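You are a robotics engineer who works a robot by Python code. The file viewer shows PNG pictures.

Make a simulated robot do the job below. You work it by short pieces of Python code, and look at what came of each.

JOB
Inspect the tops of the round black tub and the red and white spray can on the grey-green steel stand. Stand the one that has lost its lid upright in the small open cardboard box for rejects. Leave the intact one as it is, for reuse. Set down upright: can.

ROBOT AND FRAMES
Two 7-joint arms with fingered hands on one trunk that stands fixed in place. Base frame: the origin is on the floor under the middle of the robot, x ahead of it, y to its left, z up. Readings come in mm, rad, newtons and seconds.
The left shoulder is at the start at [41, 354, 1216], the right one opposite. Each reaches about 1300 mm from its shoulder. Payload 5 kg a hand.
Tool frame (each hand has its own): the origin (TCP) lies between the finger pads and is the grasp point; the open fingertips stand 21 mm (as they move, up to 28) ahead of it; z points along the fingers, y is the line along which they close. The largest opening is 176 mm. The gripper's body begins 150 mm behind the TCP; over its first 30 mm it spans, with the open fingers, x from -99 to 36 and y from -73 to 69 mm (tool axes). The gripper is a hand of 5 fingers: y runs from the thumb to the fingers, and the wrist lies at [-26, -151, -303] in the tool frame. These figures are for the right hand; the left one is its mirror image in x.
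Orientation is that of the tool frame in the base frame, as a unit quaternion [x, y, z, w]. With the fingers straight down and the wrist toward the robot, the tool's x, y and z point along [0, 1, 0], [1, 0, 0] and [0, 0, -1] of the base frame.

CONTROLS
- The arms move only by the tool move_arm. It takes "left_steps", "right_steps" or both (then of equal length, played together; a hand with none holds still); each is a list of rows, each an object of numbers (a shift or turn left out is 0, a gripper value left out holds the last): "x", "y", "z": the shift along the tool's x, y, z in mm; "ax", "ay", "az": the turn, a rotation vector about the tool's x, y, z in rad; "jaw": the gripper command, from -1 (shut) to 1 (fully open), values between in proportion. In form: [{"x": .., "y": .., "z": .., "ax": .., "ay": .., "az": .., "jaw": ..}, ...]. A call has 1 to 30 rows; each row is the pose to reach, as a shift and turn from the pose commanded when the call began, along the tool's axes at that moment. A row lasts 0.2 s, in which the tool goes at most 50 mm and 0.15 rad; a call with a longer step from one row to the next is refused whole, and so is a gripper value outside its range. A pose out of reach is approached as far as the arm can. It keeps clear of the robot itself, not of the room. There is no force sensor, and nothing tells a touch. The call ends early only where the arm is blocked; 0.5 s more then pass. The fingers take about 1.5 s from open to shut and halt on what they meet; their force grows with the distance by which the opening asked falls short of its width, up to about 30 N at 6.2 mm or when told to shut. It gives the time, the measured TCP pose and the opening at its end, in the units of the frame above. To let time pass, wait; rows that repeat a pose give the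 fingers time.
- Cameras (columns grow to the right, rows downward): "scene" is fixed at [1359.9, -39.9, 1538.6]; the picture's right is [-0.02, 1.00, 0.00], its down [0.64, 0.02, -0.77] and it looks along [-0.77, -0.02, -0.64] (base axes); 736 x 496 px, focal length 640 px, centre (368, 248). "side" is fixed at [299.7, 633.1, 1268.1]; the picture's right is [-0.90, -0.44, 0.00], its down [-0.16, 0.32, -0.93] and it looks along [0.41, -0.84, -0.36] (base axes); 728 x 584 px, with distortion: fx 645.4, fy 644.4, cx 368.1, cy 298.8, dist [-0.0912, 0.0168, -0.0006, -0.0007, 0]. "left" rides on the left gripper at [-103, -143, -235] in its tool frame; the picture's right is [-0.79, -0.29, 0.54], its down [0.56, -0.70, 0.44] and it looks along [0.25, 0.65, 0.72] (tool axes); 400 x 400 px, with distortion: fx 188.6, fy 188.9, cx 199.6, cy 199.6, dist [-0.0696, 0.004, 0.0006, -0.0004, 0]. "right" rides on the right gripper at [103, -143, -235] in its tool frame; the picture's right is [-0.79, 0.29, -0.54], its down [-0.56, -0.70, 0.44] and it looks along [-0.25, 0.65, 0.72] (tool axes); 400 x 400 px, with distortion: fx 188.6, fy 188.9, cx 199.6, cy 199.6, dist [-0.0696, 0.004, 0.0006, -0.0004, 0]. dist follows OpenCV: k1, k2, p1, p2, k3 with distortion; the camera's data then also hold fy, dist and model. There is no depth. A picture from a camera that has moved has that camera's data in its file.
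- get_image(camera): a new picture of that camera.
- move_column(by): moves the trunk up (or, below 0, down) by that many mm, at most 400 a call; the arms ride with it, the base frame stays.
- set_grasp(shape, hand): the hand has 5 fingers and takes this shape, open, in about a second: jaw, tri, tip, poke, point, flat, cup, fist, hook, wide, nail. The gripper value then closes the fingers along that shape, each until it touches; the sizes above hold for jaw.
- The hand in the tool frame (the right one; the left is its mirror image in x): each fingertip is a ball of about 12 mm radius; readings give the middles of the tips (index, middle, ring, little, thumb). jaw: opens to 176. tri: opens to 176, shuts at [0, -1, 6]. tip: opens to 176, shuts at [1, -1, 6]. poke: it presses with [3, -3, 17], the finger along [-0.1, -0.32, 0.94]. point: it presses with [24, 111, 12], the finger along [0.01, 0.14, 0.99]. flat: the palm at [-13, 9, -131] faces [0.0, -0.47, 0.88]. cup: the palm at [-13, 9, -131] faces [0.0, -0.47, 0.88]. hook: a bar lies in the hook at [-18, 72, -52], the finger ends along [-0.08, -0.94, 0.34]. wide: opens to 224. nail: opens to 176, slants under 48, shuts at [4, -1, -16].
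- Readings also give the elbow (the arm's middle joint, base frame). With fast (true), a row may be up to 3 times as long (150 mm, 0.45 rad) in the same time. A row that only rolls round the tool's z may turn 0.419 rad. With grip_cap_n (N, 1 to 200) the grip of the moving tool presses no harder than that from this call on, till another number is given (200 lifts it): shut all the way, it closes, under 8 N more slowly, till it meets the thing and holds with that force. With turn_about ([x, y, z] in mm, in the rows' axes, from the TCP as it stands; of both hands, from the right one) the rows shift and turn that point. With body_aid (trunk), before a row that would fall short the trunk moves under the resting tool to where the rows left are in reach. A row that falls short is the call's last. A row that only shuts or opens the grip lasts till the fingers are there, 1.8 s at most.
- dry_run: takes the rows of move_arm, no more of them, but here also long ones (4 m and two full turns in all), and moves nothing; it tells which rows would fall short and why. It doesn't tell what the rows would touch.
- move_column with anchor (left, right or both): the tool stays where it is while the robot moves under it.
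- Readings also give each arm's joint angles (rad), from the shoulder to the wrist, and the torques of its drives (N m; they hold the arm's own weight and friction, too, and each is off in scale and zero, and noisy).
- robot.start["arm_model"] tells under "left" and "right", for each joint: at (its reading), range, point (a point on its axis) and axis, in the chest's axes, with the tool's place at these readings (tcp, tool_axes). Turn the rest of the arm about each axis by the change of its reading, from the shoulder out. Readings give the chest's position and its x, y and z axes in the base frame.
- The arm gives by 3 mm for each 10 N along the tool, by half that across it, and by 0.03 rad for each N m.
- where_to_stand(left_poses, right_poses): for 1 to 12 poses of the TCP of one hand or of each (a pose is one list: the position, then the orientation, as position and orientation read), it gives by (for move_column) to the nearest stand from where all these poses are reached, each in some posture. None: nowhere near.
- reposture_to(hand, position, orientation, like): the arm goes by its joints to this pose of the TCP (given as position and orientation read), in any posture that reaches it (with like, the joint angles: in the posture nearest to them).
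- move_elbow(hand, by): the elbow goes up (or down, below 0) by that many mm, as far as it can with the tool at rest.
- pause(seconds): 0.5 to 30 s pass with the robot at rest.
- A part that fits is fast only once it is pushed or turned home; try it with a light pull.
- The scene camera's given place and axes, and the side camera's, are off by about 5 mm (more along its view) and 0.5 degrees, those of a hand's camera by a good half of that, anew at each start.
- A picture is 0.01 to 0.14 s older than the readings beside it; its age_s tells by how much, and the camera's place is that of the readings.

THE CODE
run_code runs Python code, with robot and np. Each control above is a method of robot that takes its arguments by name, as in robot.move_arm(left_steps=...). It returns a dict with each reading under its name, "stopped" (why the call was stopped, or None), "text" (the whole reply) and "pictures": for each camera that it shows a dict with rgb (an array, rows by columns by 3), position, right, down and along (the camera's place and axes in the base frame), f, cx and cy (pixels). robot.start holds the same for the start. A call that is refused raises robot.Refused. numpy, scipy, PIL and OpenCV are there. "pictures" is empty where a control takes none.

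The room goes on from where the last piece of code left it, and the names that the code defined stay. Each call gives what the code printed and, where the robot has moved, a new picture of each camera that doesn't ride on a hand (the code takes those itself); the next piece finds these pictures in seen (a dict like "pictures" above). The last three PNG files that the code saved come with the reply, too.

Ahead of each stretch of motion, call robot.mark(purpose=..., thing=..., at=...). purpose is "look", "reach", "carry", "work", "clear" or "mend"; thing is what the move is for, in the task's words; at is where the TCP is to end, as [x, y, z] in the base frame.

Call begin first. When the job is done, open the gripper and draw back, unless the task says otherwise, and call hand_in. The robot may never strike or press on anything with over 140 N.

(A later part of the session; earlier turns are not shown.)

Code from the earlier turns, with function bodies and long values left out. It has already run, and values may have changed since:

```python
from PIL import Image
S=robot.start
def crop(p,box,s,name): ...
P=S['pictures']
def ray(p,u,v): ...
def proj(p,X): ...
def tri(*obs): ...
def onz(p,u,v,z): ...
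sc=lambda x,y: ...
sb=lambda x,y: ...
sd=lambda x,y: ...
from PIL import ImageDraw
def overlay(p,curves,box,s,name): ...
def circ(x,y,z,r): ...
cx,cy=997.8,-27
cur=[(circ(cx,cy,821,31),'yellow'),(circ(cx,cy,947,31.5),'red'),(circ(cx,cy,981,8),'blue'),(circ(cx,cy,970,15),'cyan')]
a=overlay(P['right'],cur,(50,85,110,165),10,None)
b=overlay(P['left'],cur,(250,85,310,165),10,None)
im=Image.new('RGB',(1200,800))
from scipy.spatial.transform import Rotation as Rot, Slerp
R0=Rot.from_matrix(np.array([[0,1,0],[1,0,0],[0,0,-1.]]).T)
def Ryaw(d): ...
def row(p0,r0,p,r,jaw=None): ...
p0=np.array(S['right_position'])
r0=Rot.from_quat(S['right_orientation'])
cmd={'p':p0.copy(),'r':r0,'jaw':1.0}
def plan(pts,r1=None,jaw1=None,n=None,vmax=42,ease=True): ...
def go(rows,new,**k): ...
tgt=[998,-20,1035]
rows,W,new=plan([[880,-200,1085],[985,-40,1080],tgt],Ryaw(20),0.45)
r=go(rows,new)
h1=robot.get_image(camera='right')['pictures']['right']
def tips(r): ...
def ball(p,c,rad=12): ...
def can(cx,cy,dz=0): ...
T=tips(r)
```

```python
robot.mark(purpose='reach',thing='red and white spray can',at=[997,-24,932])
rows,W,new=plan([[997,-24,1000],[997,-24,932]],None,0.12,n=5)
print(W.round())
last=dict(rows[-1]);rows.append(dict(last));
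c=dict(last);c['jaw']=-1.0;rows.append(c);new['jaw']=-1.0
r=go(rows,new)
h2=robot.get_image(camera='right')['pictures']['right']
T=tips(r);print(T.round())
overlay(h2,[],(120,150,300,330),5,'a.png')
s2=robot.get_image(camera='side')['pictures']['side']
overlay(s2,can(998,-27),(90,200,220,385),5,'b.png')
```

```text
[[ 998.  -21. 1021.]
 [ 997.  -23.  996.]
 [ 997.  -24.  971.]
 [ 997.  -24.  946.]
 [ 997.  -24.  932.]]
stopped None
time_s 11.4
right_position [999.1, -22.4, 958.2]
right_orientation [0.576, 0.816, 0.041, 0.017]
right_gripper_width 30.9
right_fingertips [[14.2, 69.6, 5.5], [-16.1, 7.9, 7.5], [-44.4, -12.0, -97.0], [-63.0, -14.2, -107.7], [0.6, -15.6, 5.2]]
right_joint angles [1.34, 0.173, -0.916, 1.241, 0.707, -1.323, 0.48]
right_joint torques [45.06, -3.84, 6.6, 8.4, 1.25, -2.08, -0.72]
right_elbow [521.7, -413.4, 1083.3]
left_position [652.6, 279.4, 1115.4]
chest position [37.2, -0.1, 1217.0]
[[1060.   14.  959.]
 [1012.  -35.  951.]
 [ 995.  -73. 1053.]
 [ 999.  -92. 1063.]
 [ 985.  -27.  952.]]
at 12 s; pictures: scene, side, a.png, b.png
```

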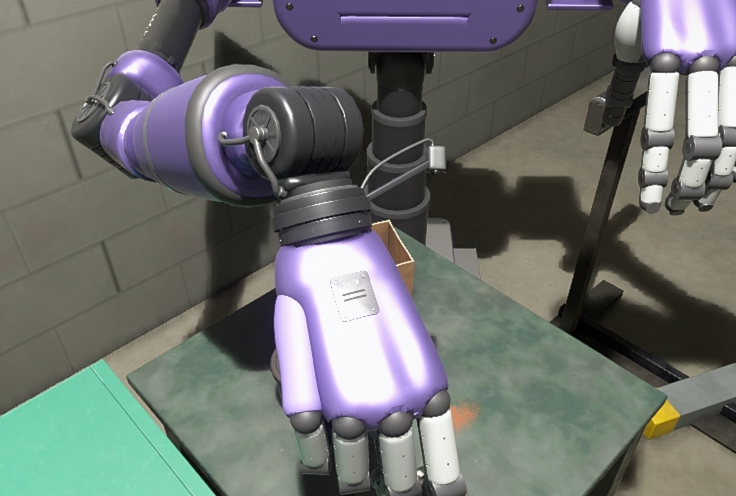

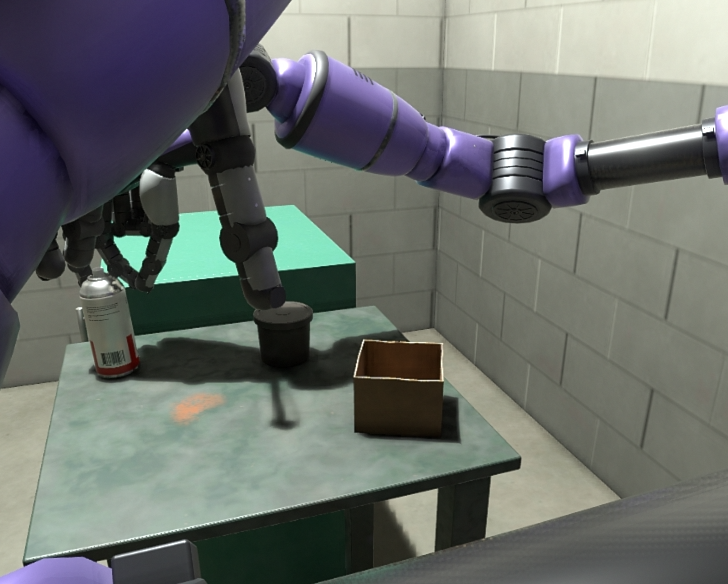

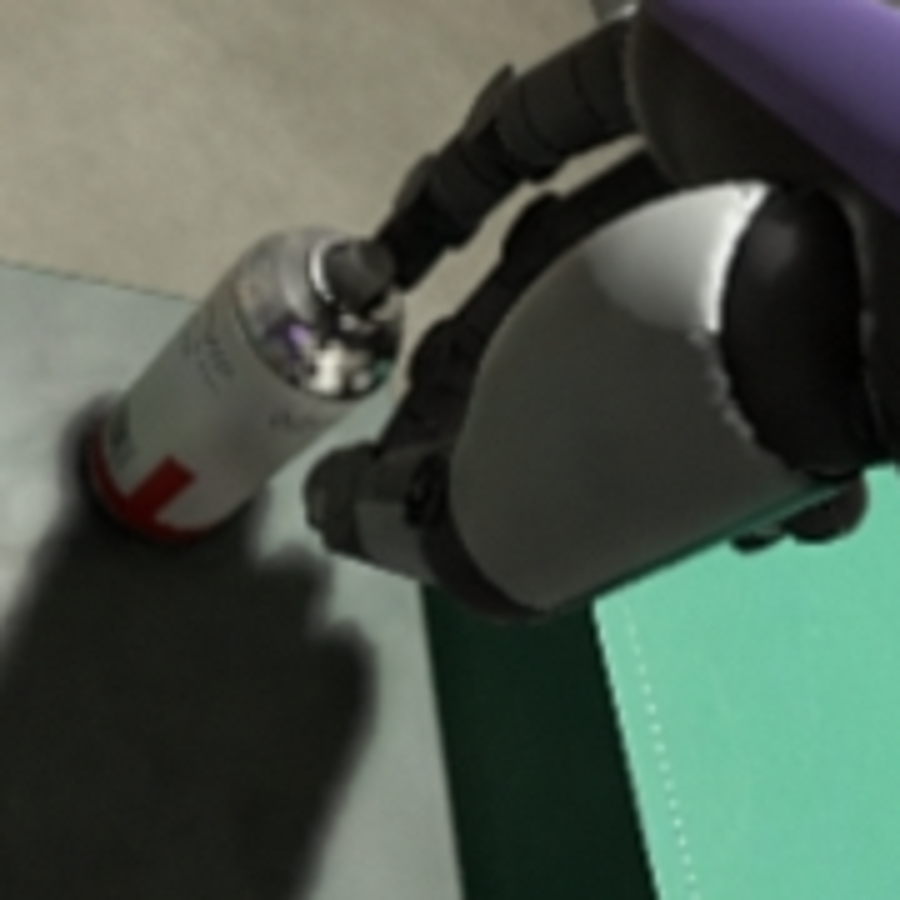

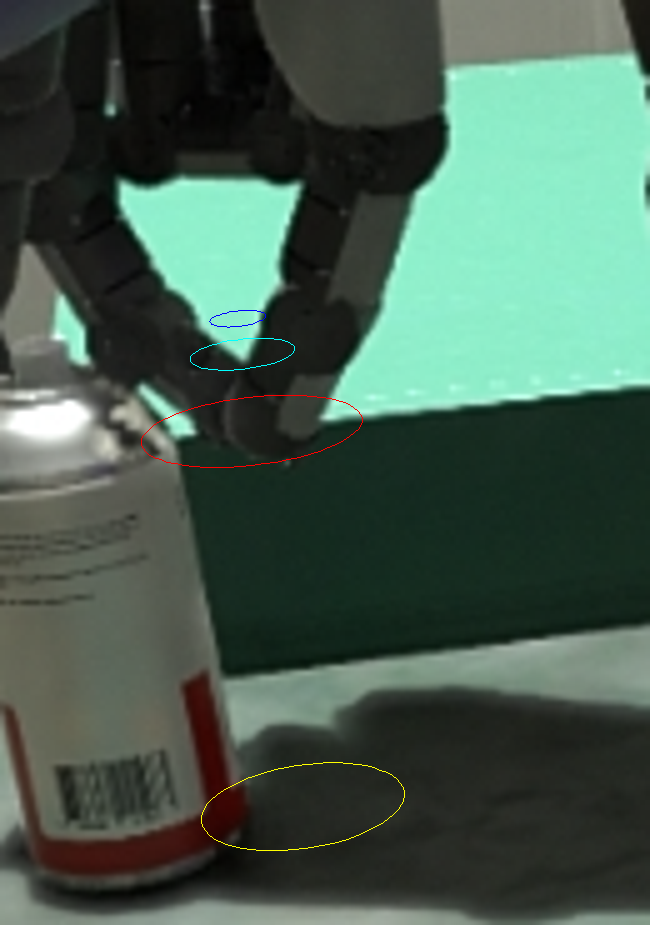

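```python
print(r['text'])
l2=robot.get_image(camera='left')['pictures']['left']
c2=robot.get_image(camera='scene')['pictures']['scene']
print('nozzle',tri((s2,97.5,268.5),(h2,192.5,202.5)))
overlay(s2,[(ball(s2,t),'lime') for t in T[[0,1,4]]],(50,200,200,390),6,'a.png')
overlay(l2,[(ball(l2,t),'lime') for t in T[[0,1,4]]],(220,50,330,170),9,'b.png')
overlay(c2,[(ball(c2,t),'lime') for t in T[[0,1,4]]],(330,380,510,496),6,'c.png')
```

```text
time_s: 11.4
left_position: [652.6, 279.4, 1115.4]
left_orientation: [0.706, 0.708, 0.001, -0.001]
left_gripper_width: 175.6
left_shape: jaw
left_fingertips: [[-10.8, 99.6, 5.9], [19.0, 99.6, 6.6], [47.9, 101.0, 0.5], [75.0, 97.6, -31.9], [0.9, -101.1, 3.7]]
left_joint angles: [1.391, 0.724, -0.733, 2.229, 1.091, -2.03, 1.103]
left_joint torques: [59.49, -0.8, 24.31, -2.9, -5.18, 2.57, 0.2]
left_elbow: [425.1, 669.5, 1145.1]
right_position: [999.1, -22.4, 958.2]
right_orientation: [0.576, 0.816, 0.041, 0.017]
right_gripper_width: 30.9
right_shape: tri
right_fingertips: [[14.2, 69.6, 5.5], [-16.1, 7.9, 7.5], [-44.4, -12.0, -97.0], [-63.0, -14.2, -107.7], [0.6, -15.6, 5.2]]
right_joint angles: [1.34, 0.173, -0.916, 1.241, 0.707, -1.323, 0.48]
right_joint torques: [45.06, -3.84, 6.6, 8.4, 1.25, -2.08, -0.72]
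right_elbow: [521.7, -413.4, 1083.3]
right joints allow a turn about the tool's z of: [1.222, -0.873]
trunk travel left (down, up): [-375.0, 426.0]
chest position: [37.2, -0.1, 1217.0]
chest axes: [[0.9954, 0.0001, -0.0957], [-0.0001, 1.0, 0.0001], [0.0957, -0.0001, 0.9954]]
nozzle (array([1020. ,   26.2,  984.6]), [np.float64(1.5), np.float64(1.5)])
at 14 s; pictures: a.png, b.png, c.png
```

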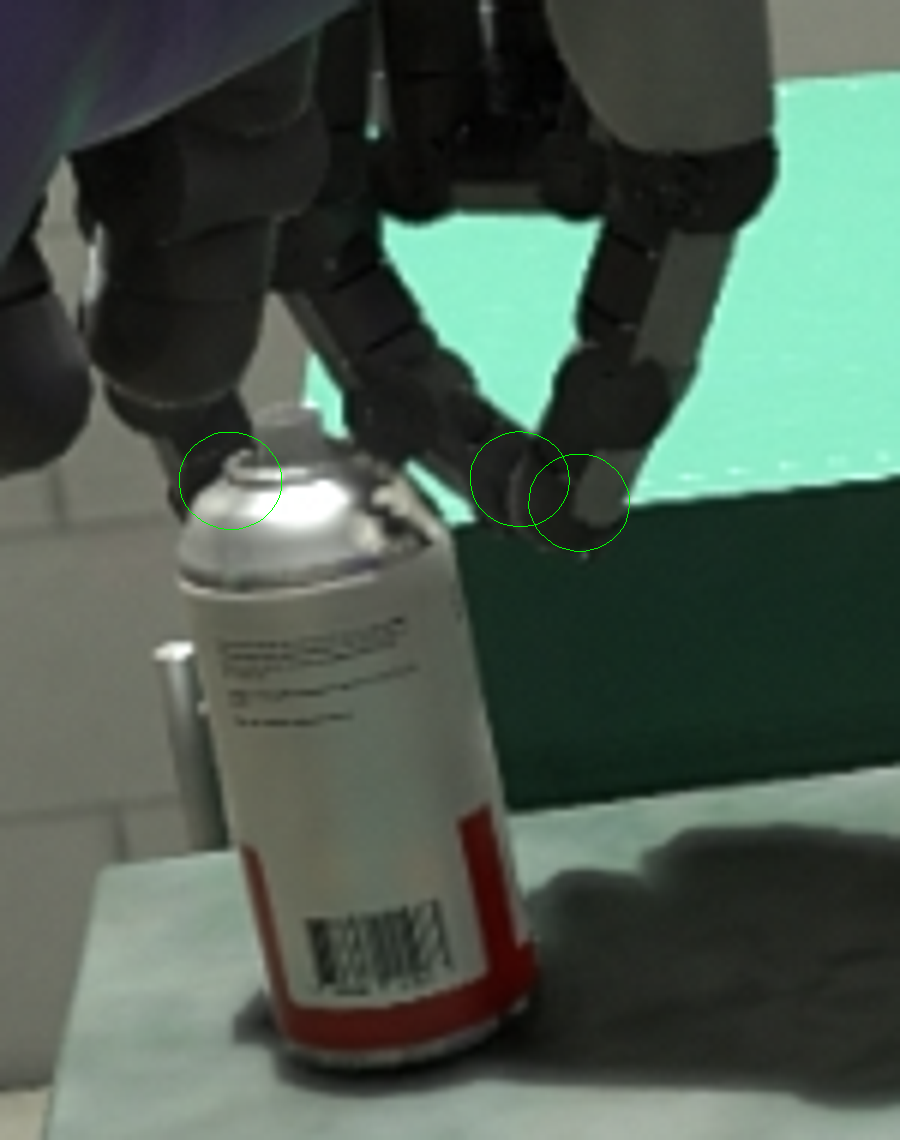

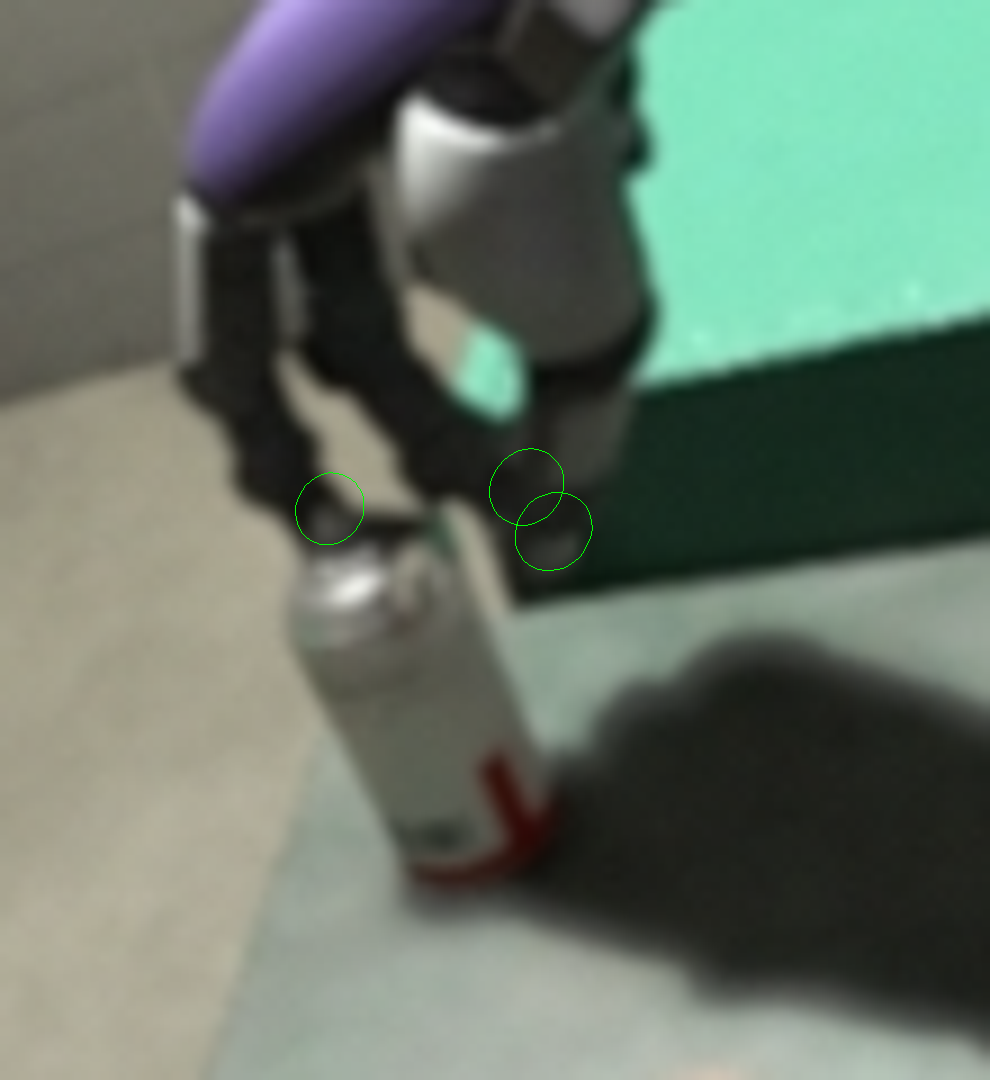

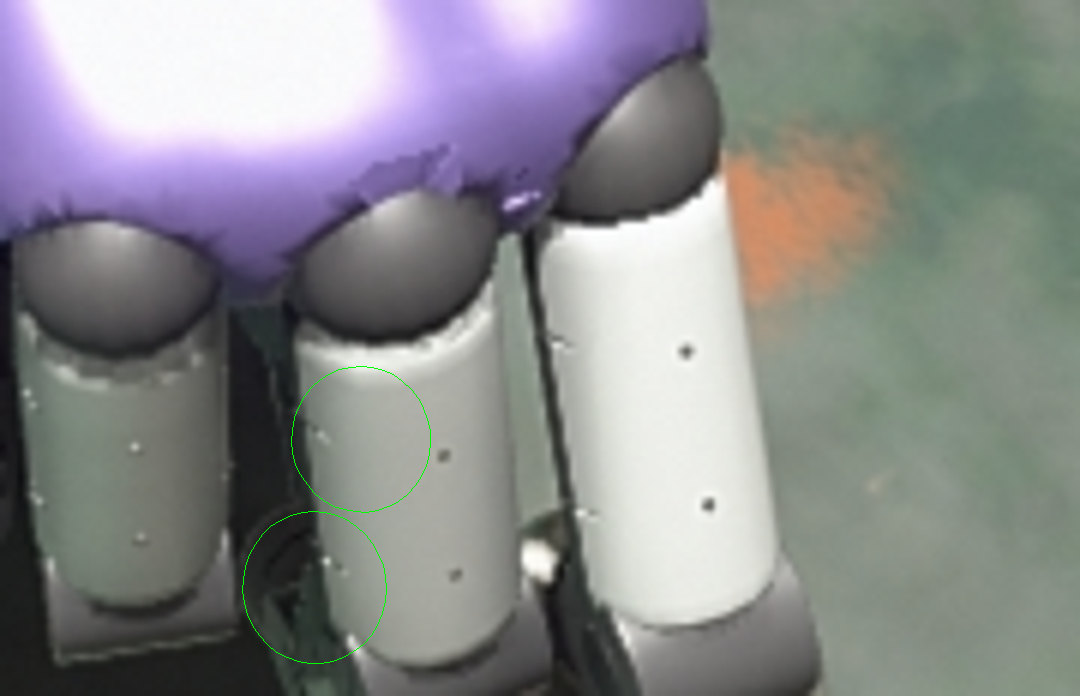

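```python
from scipy.optimize import least_squares
g=robot.get_image(camera='side');s3=g['pictures']['side'];print(g['text'][:900])
h3=robot.get_image(camera='right')['pictures']['right']
print(np.abs(s3['rgb'][250:385,70:150].astype(float)-s2['rgb'][250:385,70:150]).mean())
def canp(b,ax):
    ax=np.array([ax[0],ax[1],1.]);ax/=np.linalg.norm(ax)
    u=np.cross(ax,[0,1,0]);u/=np.linalg.norm(u);v=np.cross(ax,u);t=np.linspace(0,2*np.pi,60)[:,None]
    return [(np.array(b)+ax*h+rad*(np.cos(t)*u+np.sin(t)*v),c) for h,rad,c in [(0,31,'yellow'),(125,32,'red'),(149,15,'cyan'),(160,8,'blue')]]
# silhouette points (side from a.png scale 6, right from earlier crop scale 5)
sp=[(50+x/6-.5,200+y/6-.5) for x,y in [(183,600),(240,850),(280,1020),(458,560),(507,810),(538,960)]]
hp=[(120+x/5-.5+1.6,150+y/5-.5+.5) for x,y in [(225,272),(160,350),(100,425),(345,418),(290,462),(240,510)]]
def res(q):
    b=np.array([q[0],q[1],823]);ax=np.array([q[2],q[3],1]);ax/=np.linalg.norm(ax);e=[]
    for p,L in [(s2,sp),(h2,hp)]:
        for u,v in L:
            o,d=ray(p,u,v);n=np.cross(d,ax);n/=np.linalg.norm(n);e.append(abs((o-b)@n)-32)
    return e
f=least_squares(res,[1012,10,.05,.1]);print(f.x,np.round(f.fun,1))
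cur=canp([f.x[0],f.x[1],824],f.x[2:])
overlay(s3,cur,(50,240,200,390),6,'a.png');overlay(h3,cur,(120,170,240,280),8,'b.png')
ax=np.array([f.x[2],f.x[3],1]);ax/=np.linalg.norm(ax)
for t in T[[0,1,4]]:
    d=t-np.array([f.x[0],f.x[1],824]);h=d@ax;print(h,np.linalg.norm(d-h*ax),(d-h*ax).round())
```

```text
taken
5.285308641975309
[1.01756321e+03 1.94285172e+01 4.61087703e-02 2.71487006e-02] [-0.1 -0.  -0.1  0.  -0.3 -0.2 -0.1  0.4  0.3  0.2 -0.5  1.1]
136.65041098925596 37.312338397791336 [36. -9. -1.]
125.21972228906365 58.45352020364447 [-11. -57.   2.]
124.73132384399172 62.96107084471369 [-39. -50.   3.]
at 16 s; pictures: a.png, b.png
```

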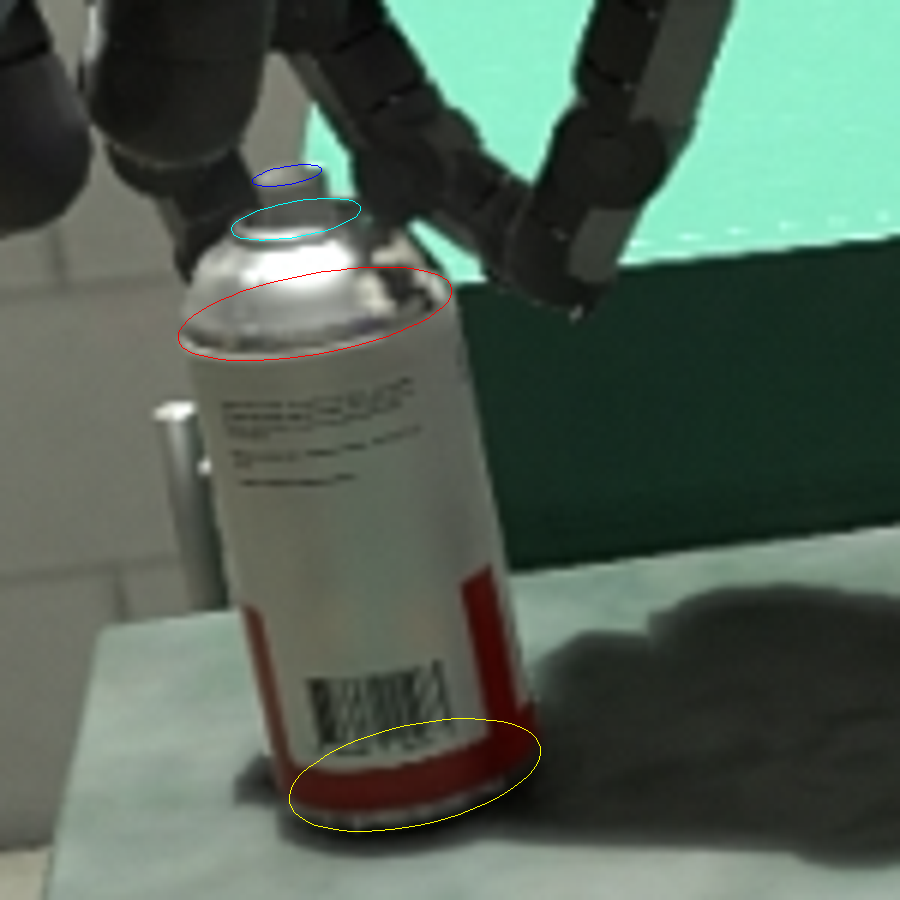

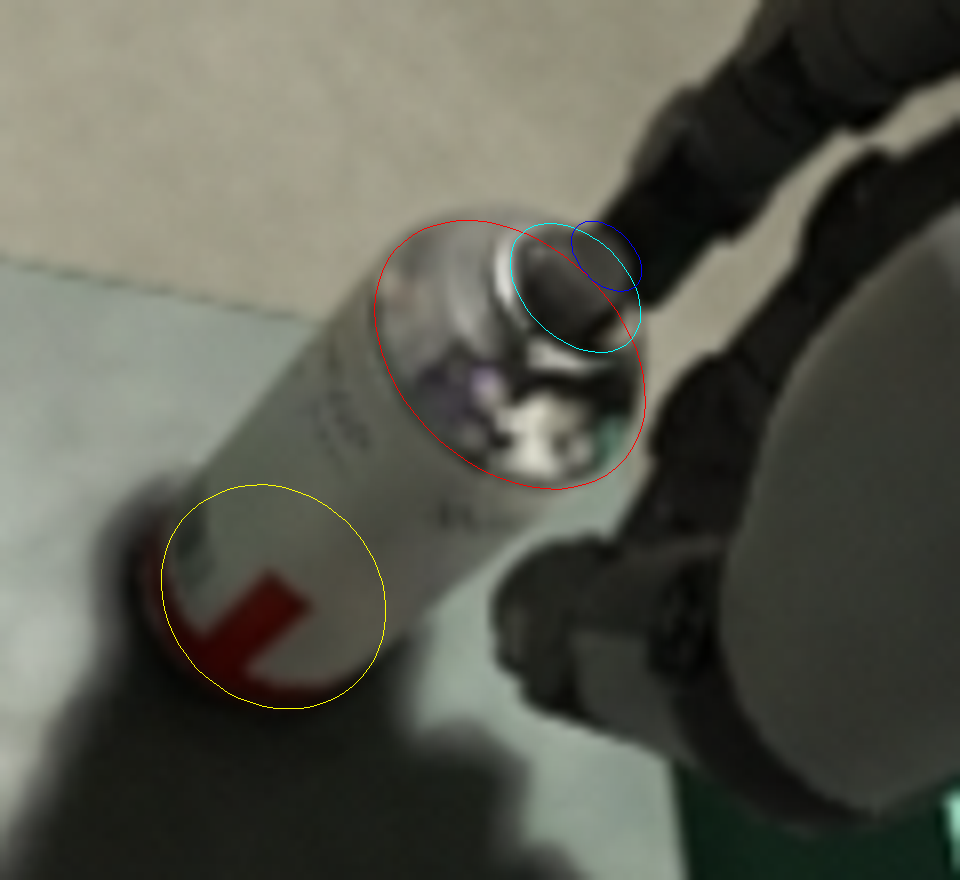

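```python
print([{k:round(v,2) for k,v in q.items()} for q in rows])
robot.mark(purpose='mend',thing='red and white spray can',at=[997,-24,985])
pa,ra=cmd['p'],cmd['r']
seq=[(940,-0.4),(947,0.1),(950,0.28),(950,0.33),(954,0.37),(958,0.41),(962,0.45),(966,0.5),(972,0.58),(979,0.68),(985,0.75)]
rows=[row(pa,ra,[997,-24,z],ra,j) for z,j in seq]
r=go(rows,dict(p=np.array([997,-24,985.]),jaw=0.75))
h4=robot.get_image(camera='right')['pictures']['right'];s4=robot.get_image(camera='side')['pictures']['side']
cur=canp([1017,19,821],[0,0])
overlay(s4,cur,(50,220,200,390),6,'a.png');overlay(h4,cur,(120,160,240,280),8,'b.png')
```

```text
[{'x': -1.16, 'y': -0.78, 'z': 14.24, 'ax': 0.0, 'ay': 0.0, 'az': 0.0, 'jaw': 0.4}, {'x': -2.42, 'y': -1.63, 'z': 39.04, 'ax': 0.0, 'ay': 0.0, 'az': 0.0, 'jaw': 0.32}, {'x': -3.09, 'y': -2.09, 'z': 63.97, 'ax': 0.0, 'ay': 0.0, 'az': 0.0, 'jaw': 0.24}, {'x': -3.38, 'y': -2.28, 'z': 88.81, 'ax': 0.0, 'ay': 0.0, 'az': 0.0, 'jaw': 0.17}, {'x': -3.42, 'y': -2.31, 'z': 103.0, 'ax': 0.0, 'ay': 0.0, 'az': 0.0, 'jaw': 0.12}, {'x': -3.42, 'y': -2.31, 'z': 103.0, 'ax': 0.0, 'ay': 0.0, 'az': 0.0, 'jaw': 0.12}, {'x': -3.42, 'y': -2.31, 'z': 103.0, 'ax': 0.0, 'ay': 0.0, 'az': 0.0, 'jaw': -1.0}]
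stopped None
time_s 19.8
right_position [996.5, -25.9, 986.6]
right_orientation [0.575, 0.818, 0.002, 0.001]
right_gripper_width 155.6
right_fingertips [[15.3, 89.2, 7.5], [-15.0, 88.6, 6.9], [-44.4, -12.0, -97.0], [-63.0, -14.2, -107.7], [-0.4, -91.4, 4.7]]
right_joint angles [1.415, 0.127, -0.904, 1.145, 0.757, -1.415, 0.424]
right_joint torques [79.17, -3.37, 22.06, 19.86, -1.25, 5.38, -0.06]
right_elbow [533.3, -389.2, 1118.4]
left_position [653.8, 279.9, 1114.1]
chest position [38.7, -0.4, 1216.9]
at 20 s; pictures: scene, side, a.png, b.png
```

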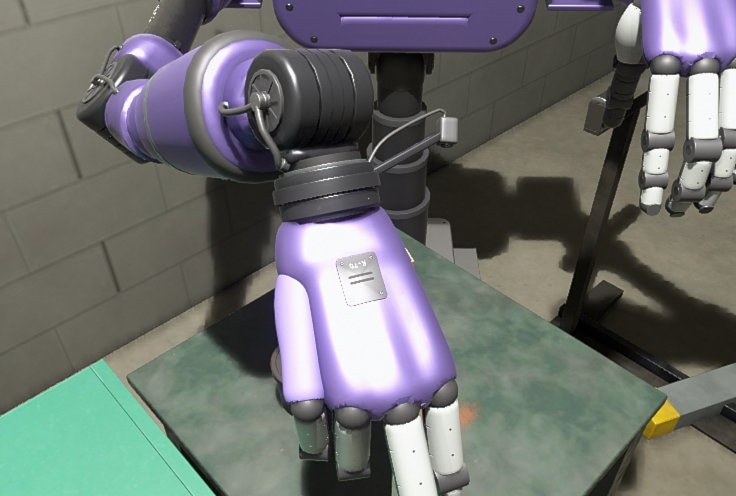

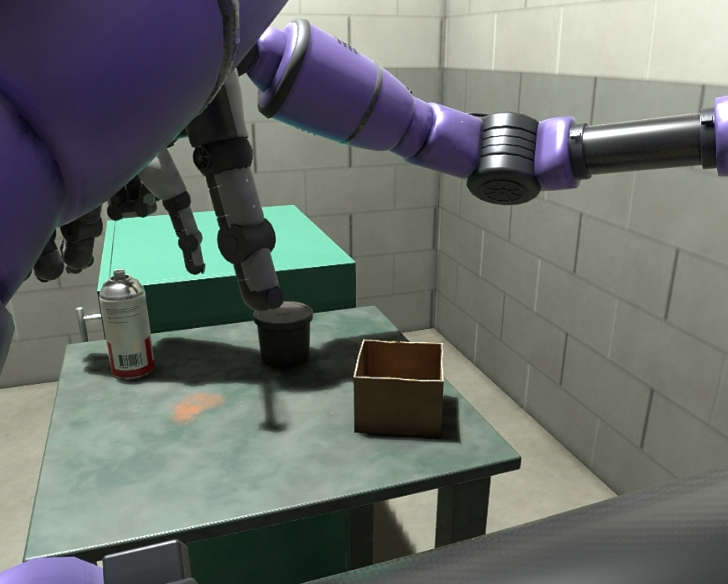

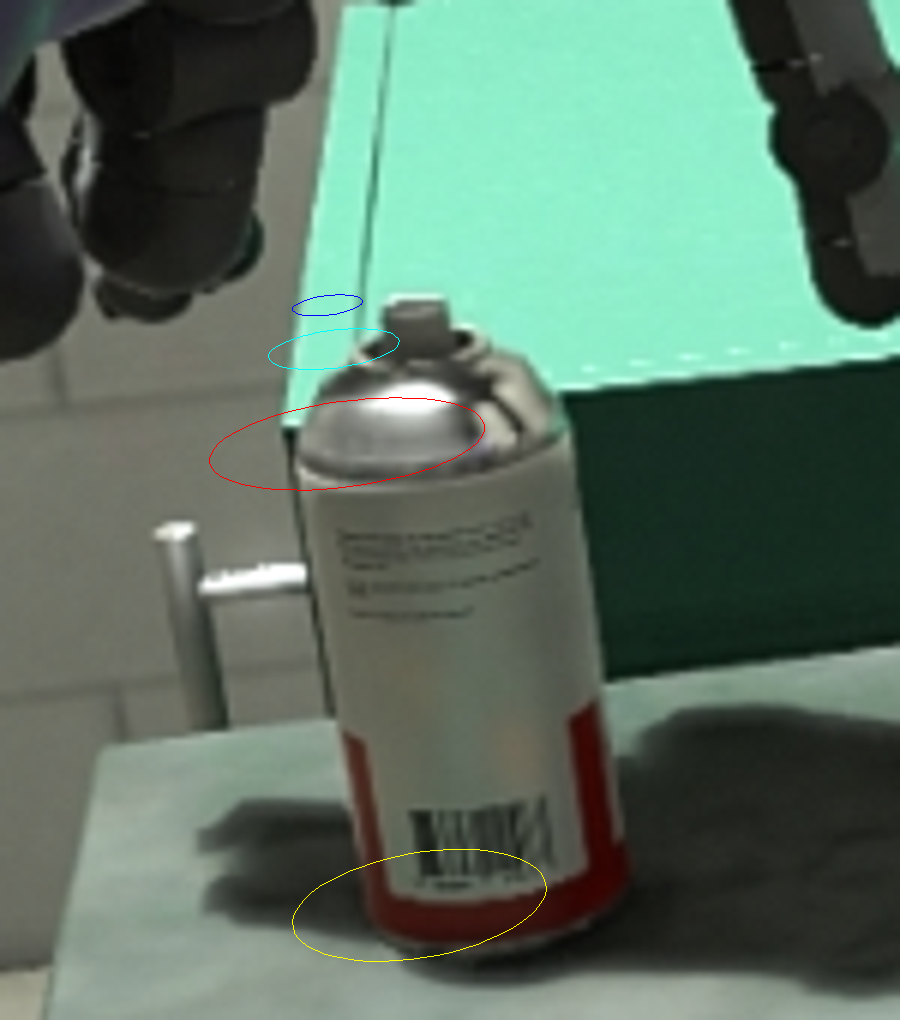

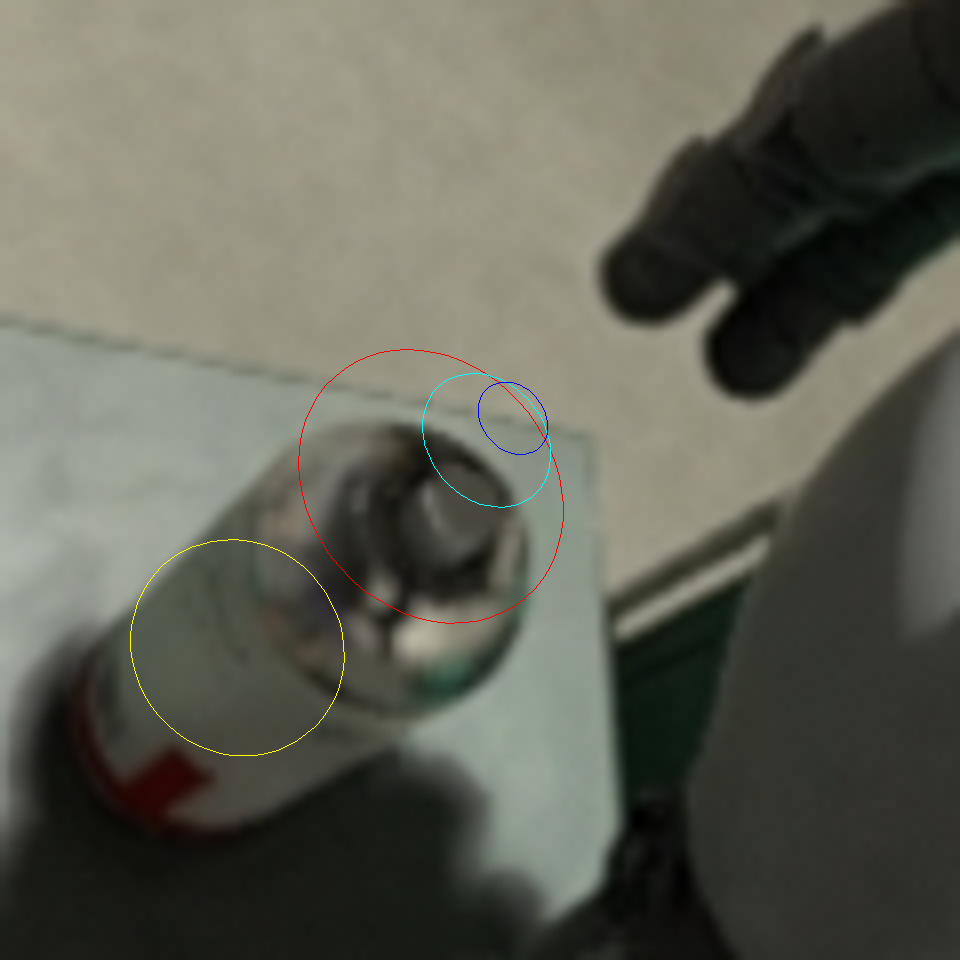

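```python
h5=robot.get_image(camera='right')['pictures']['right'];s5=robot.get_image(camera='side')['pictures']['side']
sp=[(50+x/6-.5,220+y/6-.5) for x,y in [(300,490),(341,735),(369,905),(572,445),(606,700),(630,865)]]
hp=[(120+x/8-.5+1.6,160+y/8-.5+.5) for x,y in [(265,475),(170,570),(90,660),(420,728),(330,785),(250,825)]]
def res(q):
    b=np.array([q[0],q[1],821]);ax=np.array([0,0,1.]);e=[]
    for p,L in [(s4,sp),(h4,hp)]:
        for u,v in L:
            o,d=ray(p,u,v);n=np.cross(d,ax);n/=np.linalg.norm(n);e.append(abs((o-b)@n)-32)
    return e
f=least_squares(res,[995,20]);print(f.x,np.round(f.fun,1))
print(tri((s4,50+415/6-.5,220+305/6-.5),(h4,120+465/8-.5+1.6,160+495/8)))
cur=canp([f.x[0],f.x[1],821],[0,0])
overlay(s5,cur,(50,220,200,390),6,'a.png');overlay(h5,cur,(120,160,240,280),8,'b.png')
```

```text
[998.20341005   8.95487428] [ 0.4  0.   0.  -0.5 -0.5 -0.1  1.   1.2 -0.4  0.3  1.8  0.9]
(array([996.3,  11.5, 982. ]), [np.float64(0.5), np.float64(0.5)])
at 20 s; pictures: a.png, b.png
```

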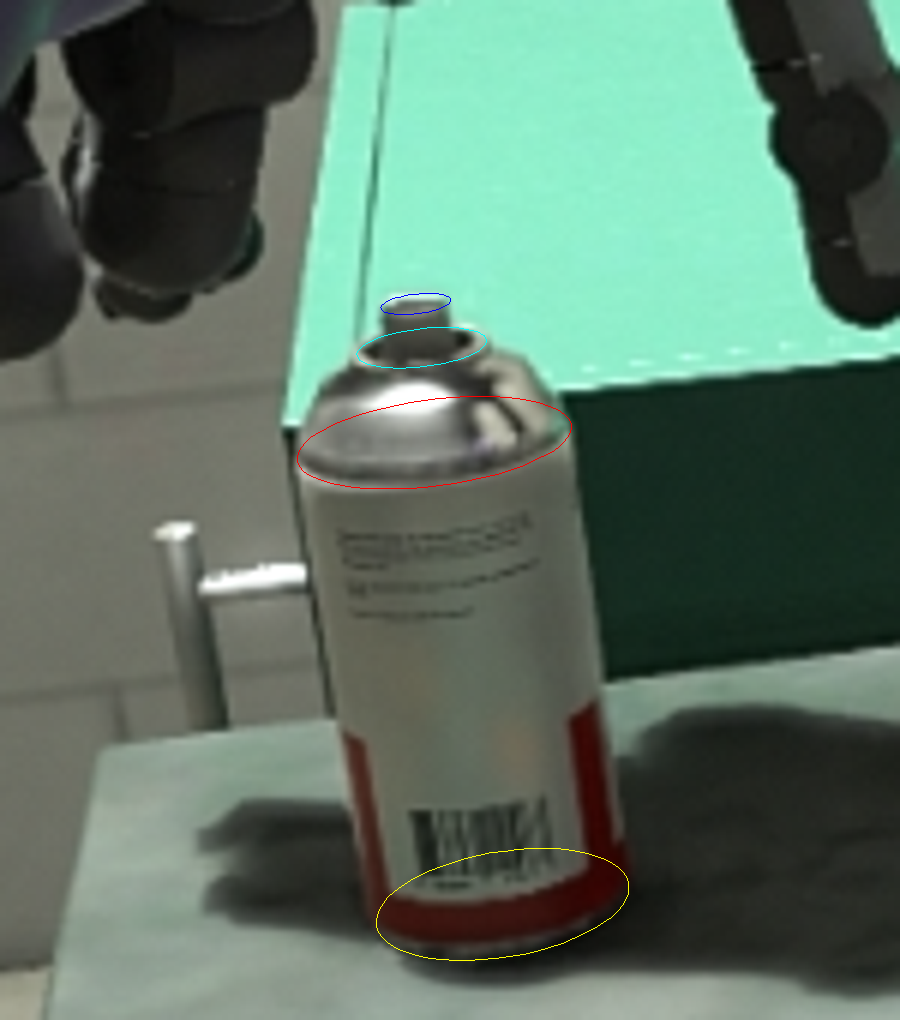

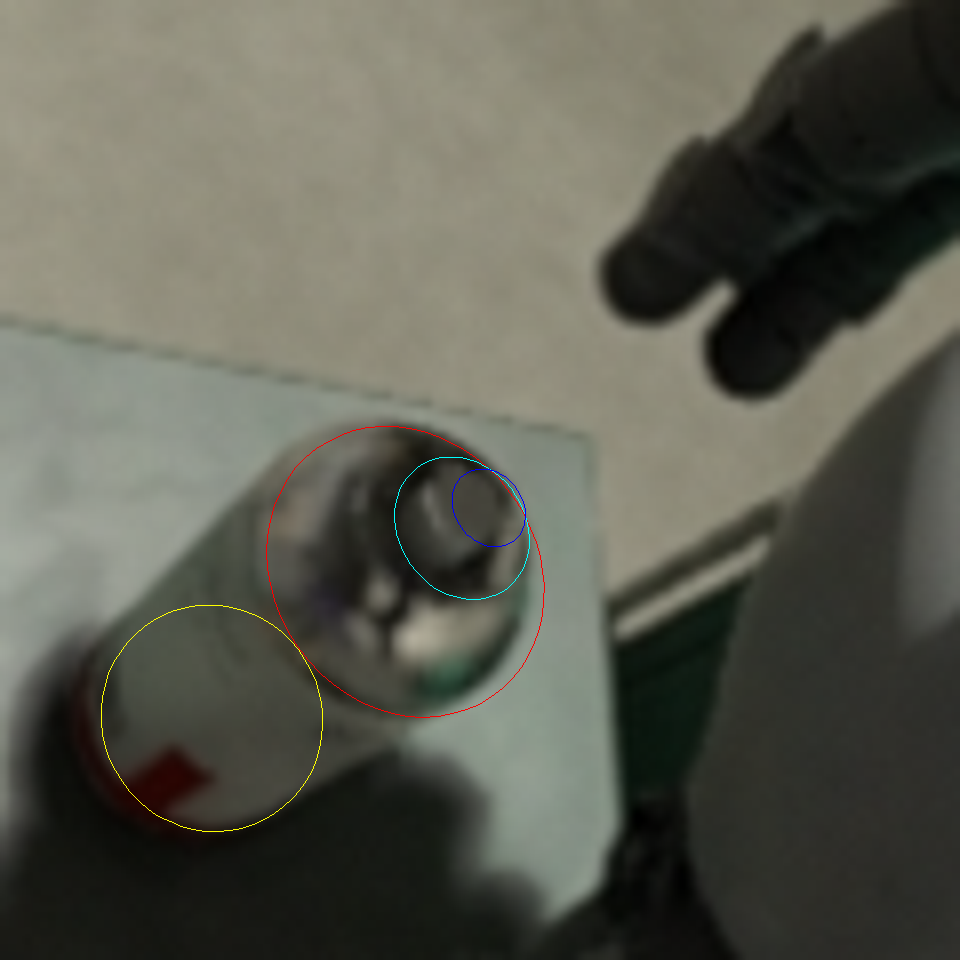

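```python
robot.mark(purpose='reach',thing='red and white spray can',at=[997,10,931])
rows,W,new=plan([[997,5,985],[997,10,965],[997,10,931]],None,0.5,n=6)
print(W.round())
r=go(rows,new)
h6=robot.get_image(camera='right')['pictures']['right'];s6=robot.get_image(camera='side')['pictures']['side']
T=tips(r);print(T.round())
cur=canp([998,9,821],[0,0])
overlay(s6,cur+[(ball(s6,t),'lime') for t in T[[0,1,4]]],(40,220,210,390),6,'a.png');overlay(h6,cur+[(ball(h6,t),'lime') for t in T[[0,1,4]]],(120,170,260,320),7,'b.png')
```

```text
[[997. -17. 984.]
 [997.  -3. 979.]
 [997.   5. 967.]
 [997.   9. 953.]
 [997.  10. 938.]
 [997.  10. 931.]]
stopped None
time_s 21.5
right_position [996.6, 9.3, 933.5]
right_orientation [0.575, 0.818, 0.002, 0.0]
right_gripper_width 130.4
right_fingertips [[15.0, 79.4, 7.2], [-14.7, 78.4, 7.2], [-43.3, -12.7, -97.6], [-63.5, -13.7, -109.1], [-0.4, -78.5, 4.8]]
right_joint angles [1.377, 0.089, -0.946, 1.115, 0.723, -1.353, 0.457]
right_joint torques [81.47, -3.24, 22.92, 22.85, -1.74, 5.03, -0.24]
right_elbow [526.5, -373.2, 1099.4]
left_position [653.8, 280.0, 1113.9]
chest position [40.0, -0.1, 1216.0]
[[1066.   50.  927.]
 [1075.   22.  927.]
 [ 999.  -36. 1031.]
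 [1005.  -55. 1042.]
 [ 923.  -18.  928.]]
at 22 s; pictures: scene, side, a.png, b.png
```

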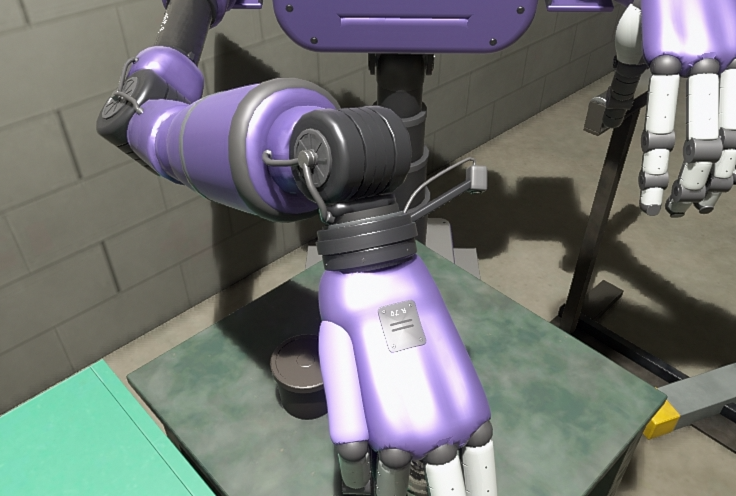

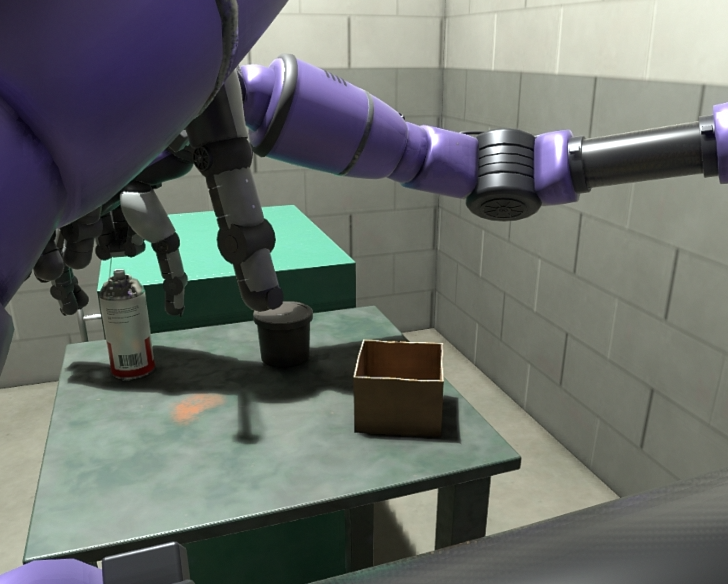

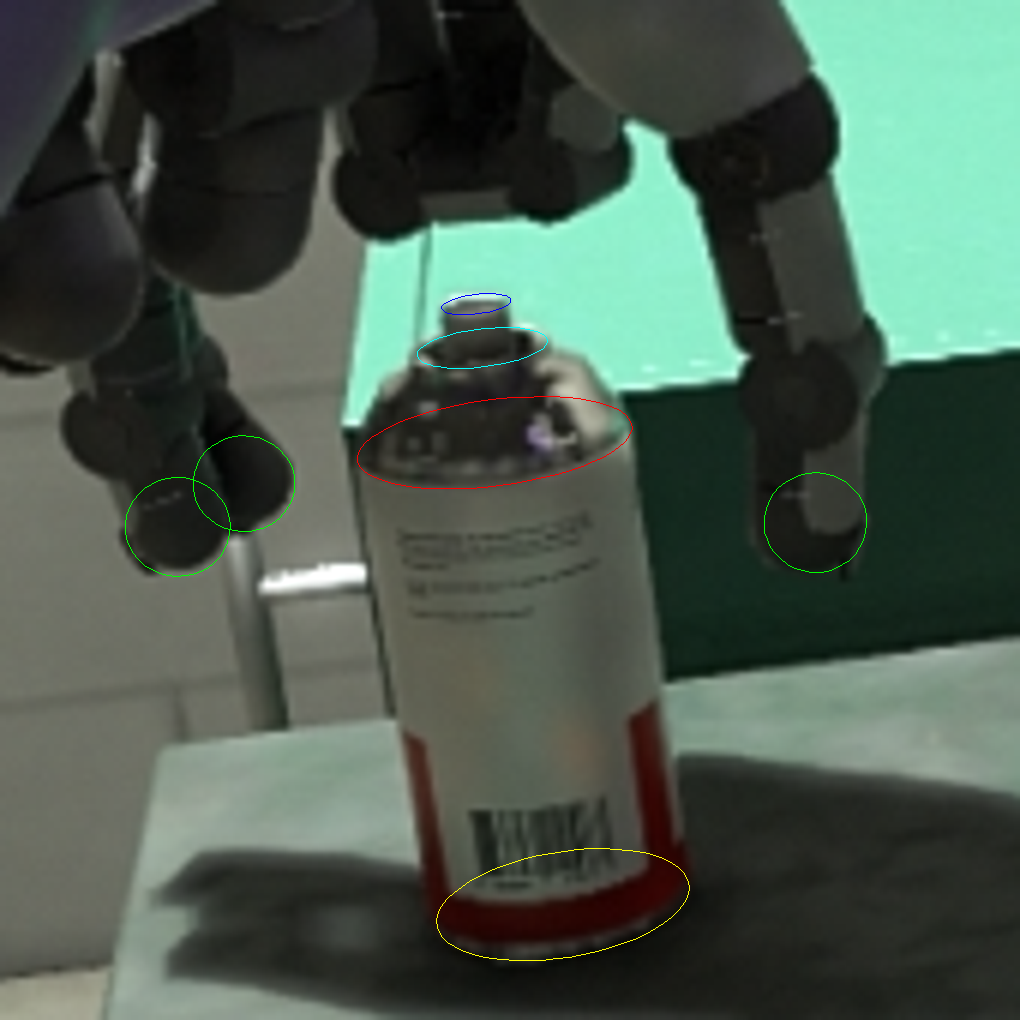

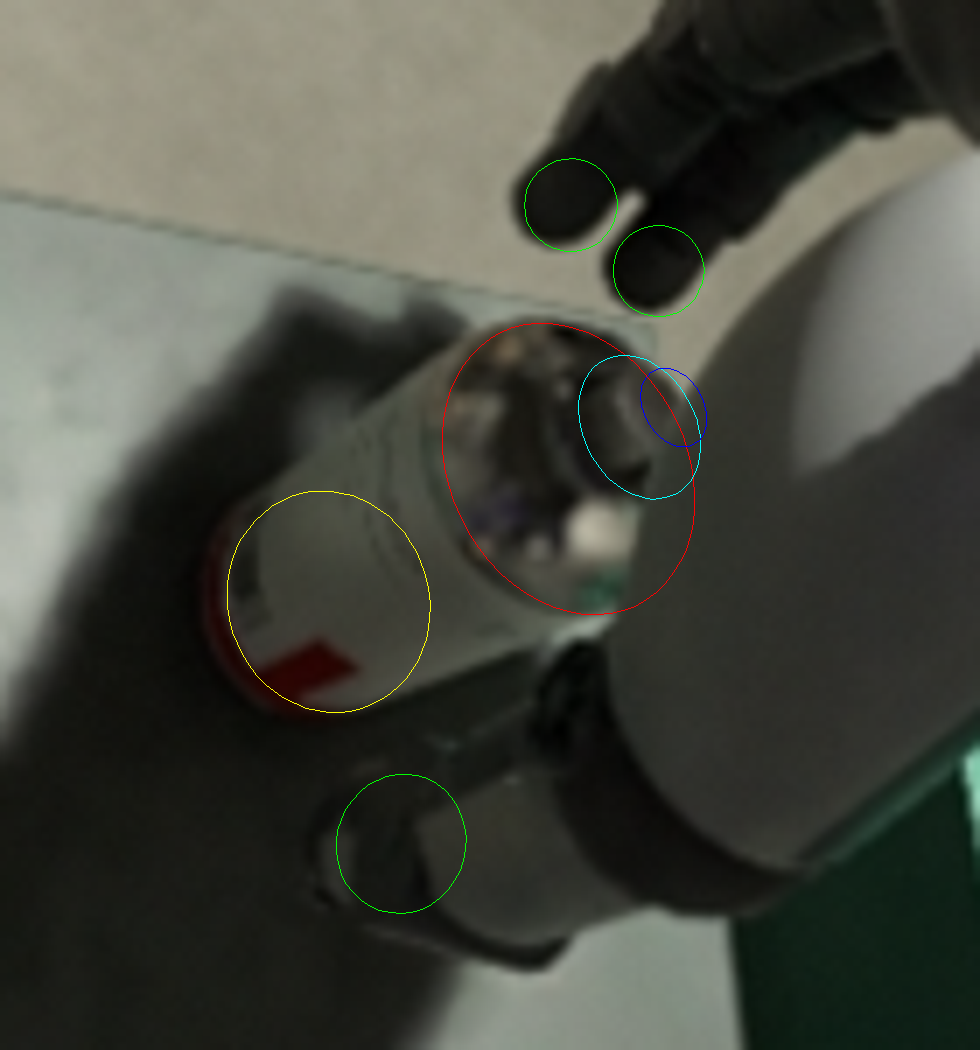

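```python
pa,ra=cmd['p'],cmd['r']
rows=[row(pa,ra,pa,ra,j) for j in (-0.12,-0.45)]
r=go(rows,dict(jaw=-0.45))
h7=robot.get_image(camera='right')['pictures']['right'];s7=robot.get_image(camera='side')['pictures']['side']
T=tips(r);print(T.round())
overlay(s7,cur+[(ball(s7,t),'lime') for t in T[[0,1,4]]],(40,220,210,390),6,'a.png');overlay(h7,cur+[(ball(h7,t),'lime') for t in T[[0,1,4]]],(120,170,260,320),7,'b.png')
```

```text
stopped None
time_s 24.0
right_position [996.8, 9.6, 933.7]
right_orientation [0.575, 0.818, 0.003, 0.001]
right_gripper_width 57.1
right_fingertips [[15.4, 40.0, 7.3], [-15.8, 39.8, 6.0], [-43.0, -11.8, -108.2], [-62.5, -12.2, -118.2], [0.0, -42.0, 4.9]]
right_joint angles [1.375, 0.089, -0.946, 1.117, 0.723, -1.351, 0.459]
right_joint torques [80.68, -2.36, 23.61, 23.71, -1.59, 5.07, -0.02]
right_elbow [526.6, -370.6, 1096.9]
left_position [653.8, 280.0, 1113.9]
chest position [39.9, -0.1, 1216.0]
[[1029.   38.  927.]
 [1040.    8.  928.]
 [1000.  -35. 1042.]
 [1006.  -54. 1052.]
 [ 957.   -5.  929.]]
at 24 s; pictures: scene, side, a.png, b.png
```

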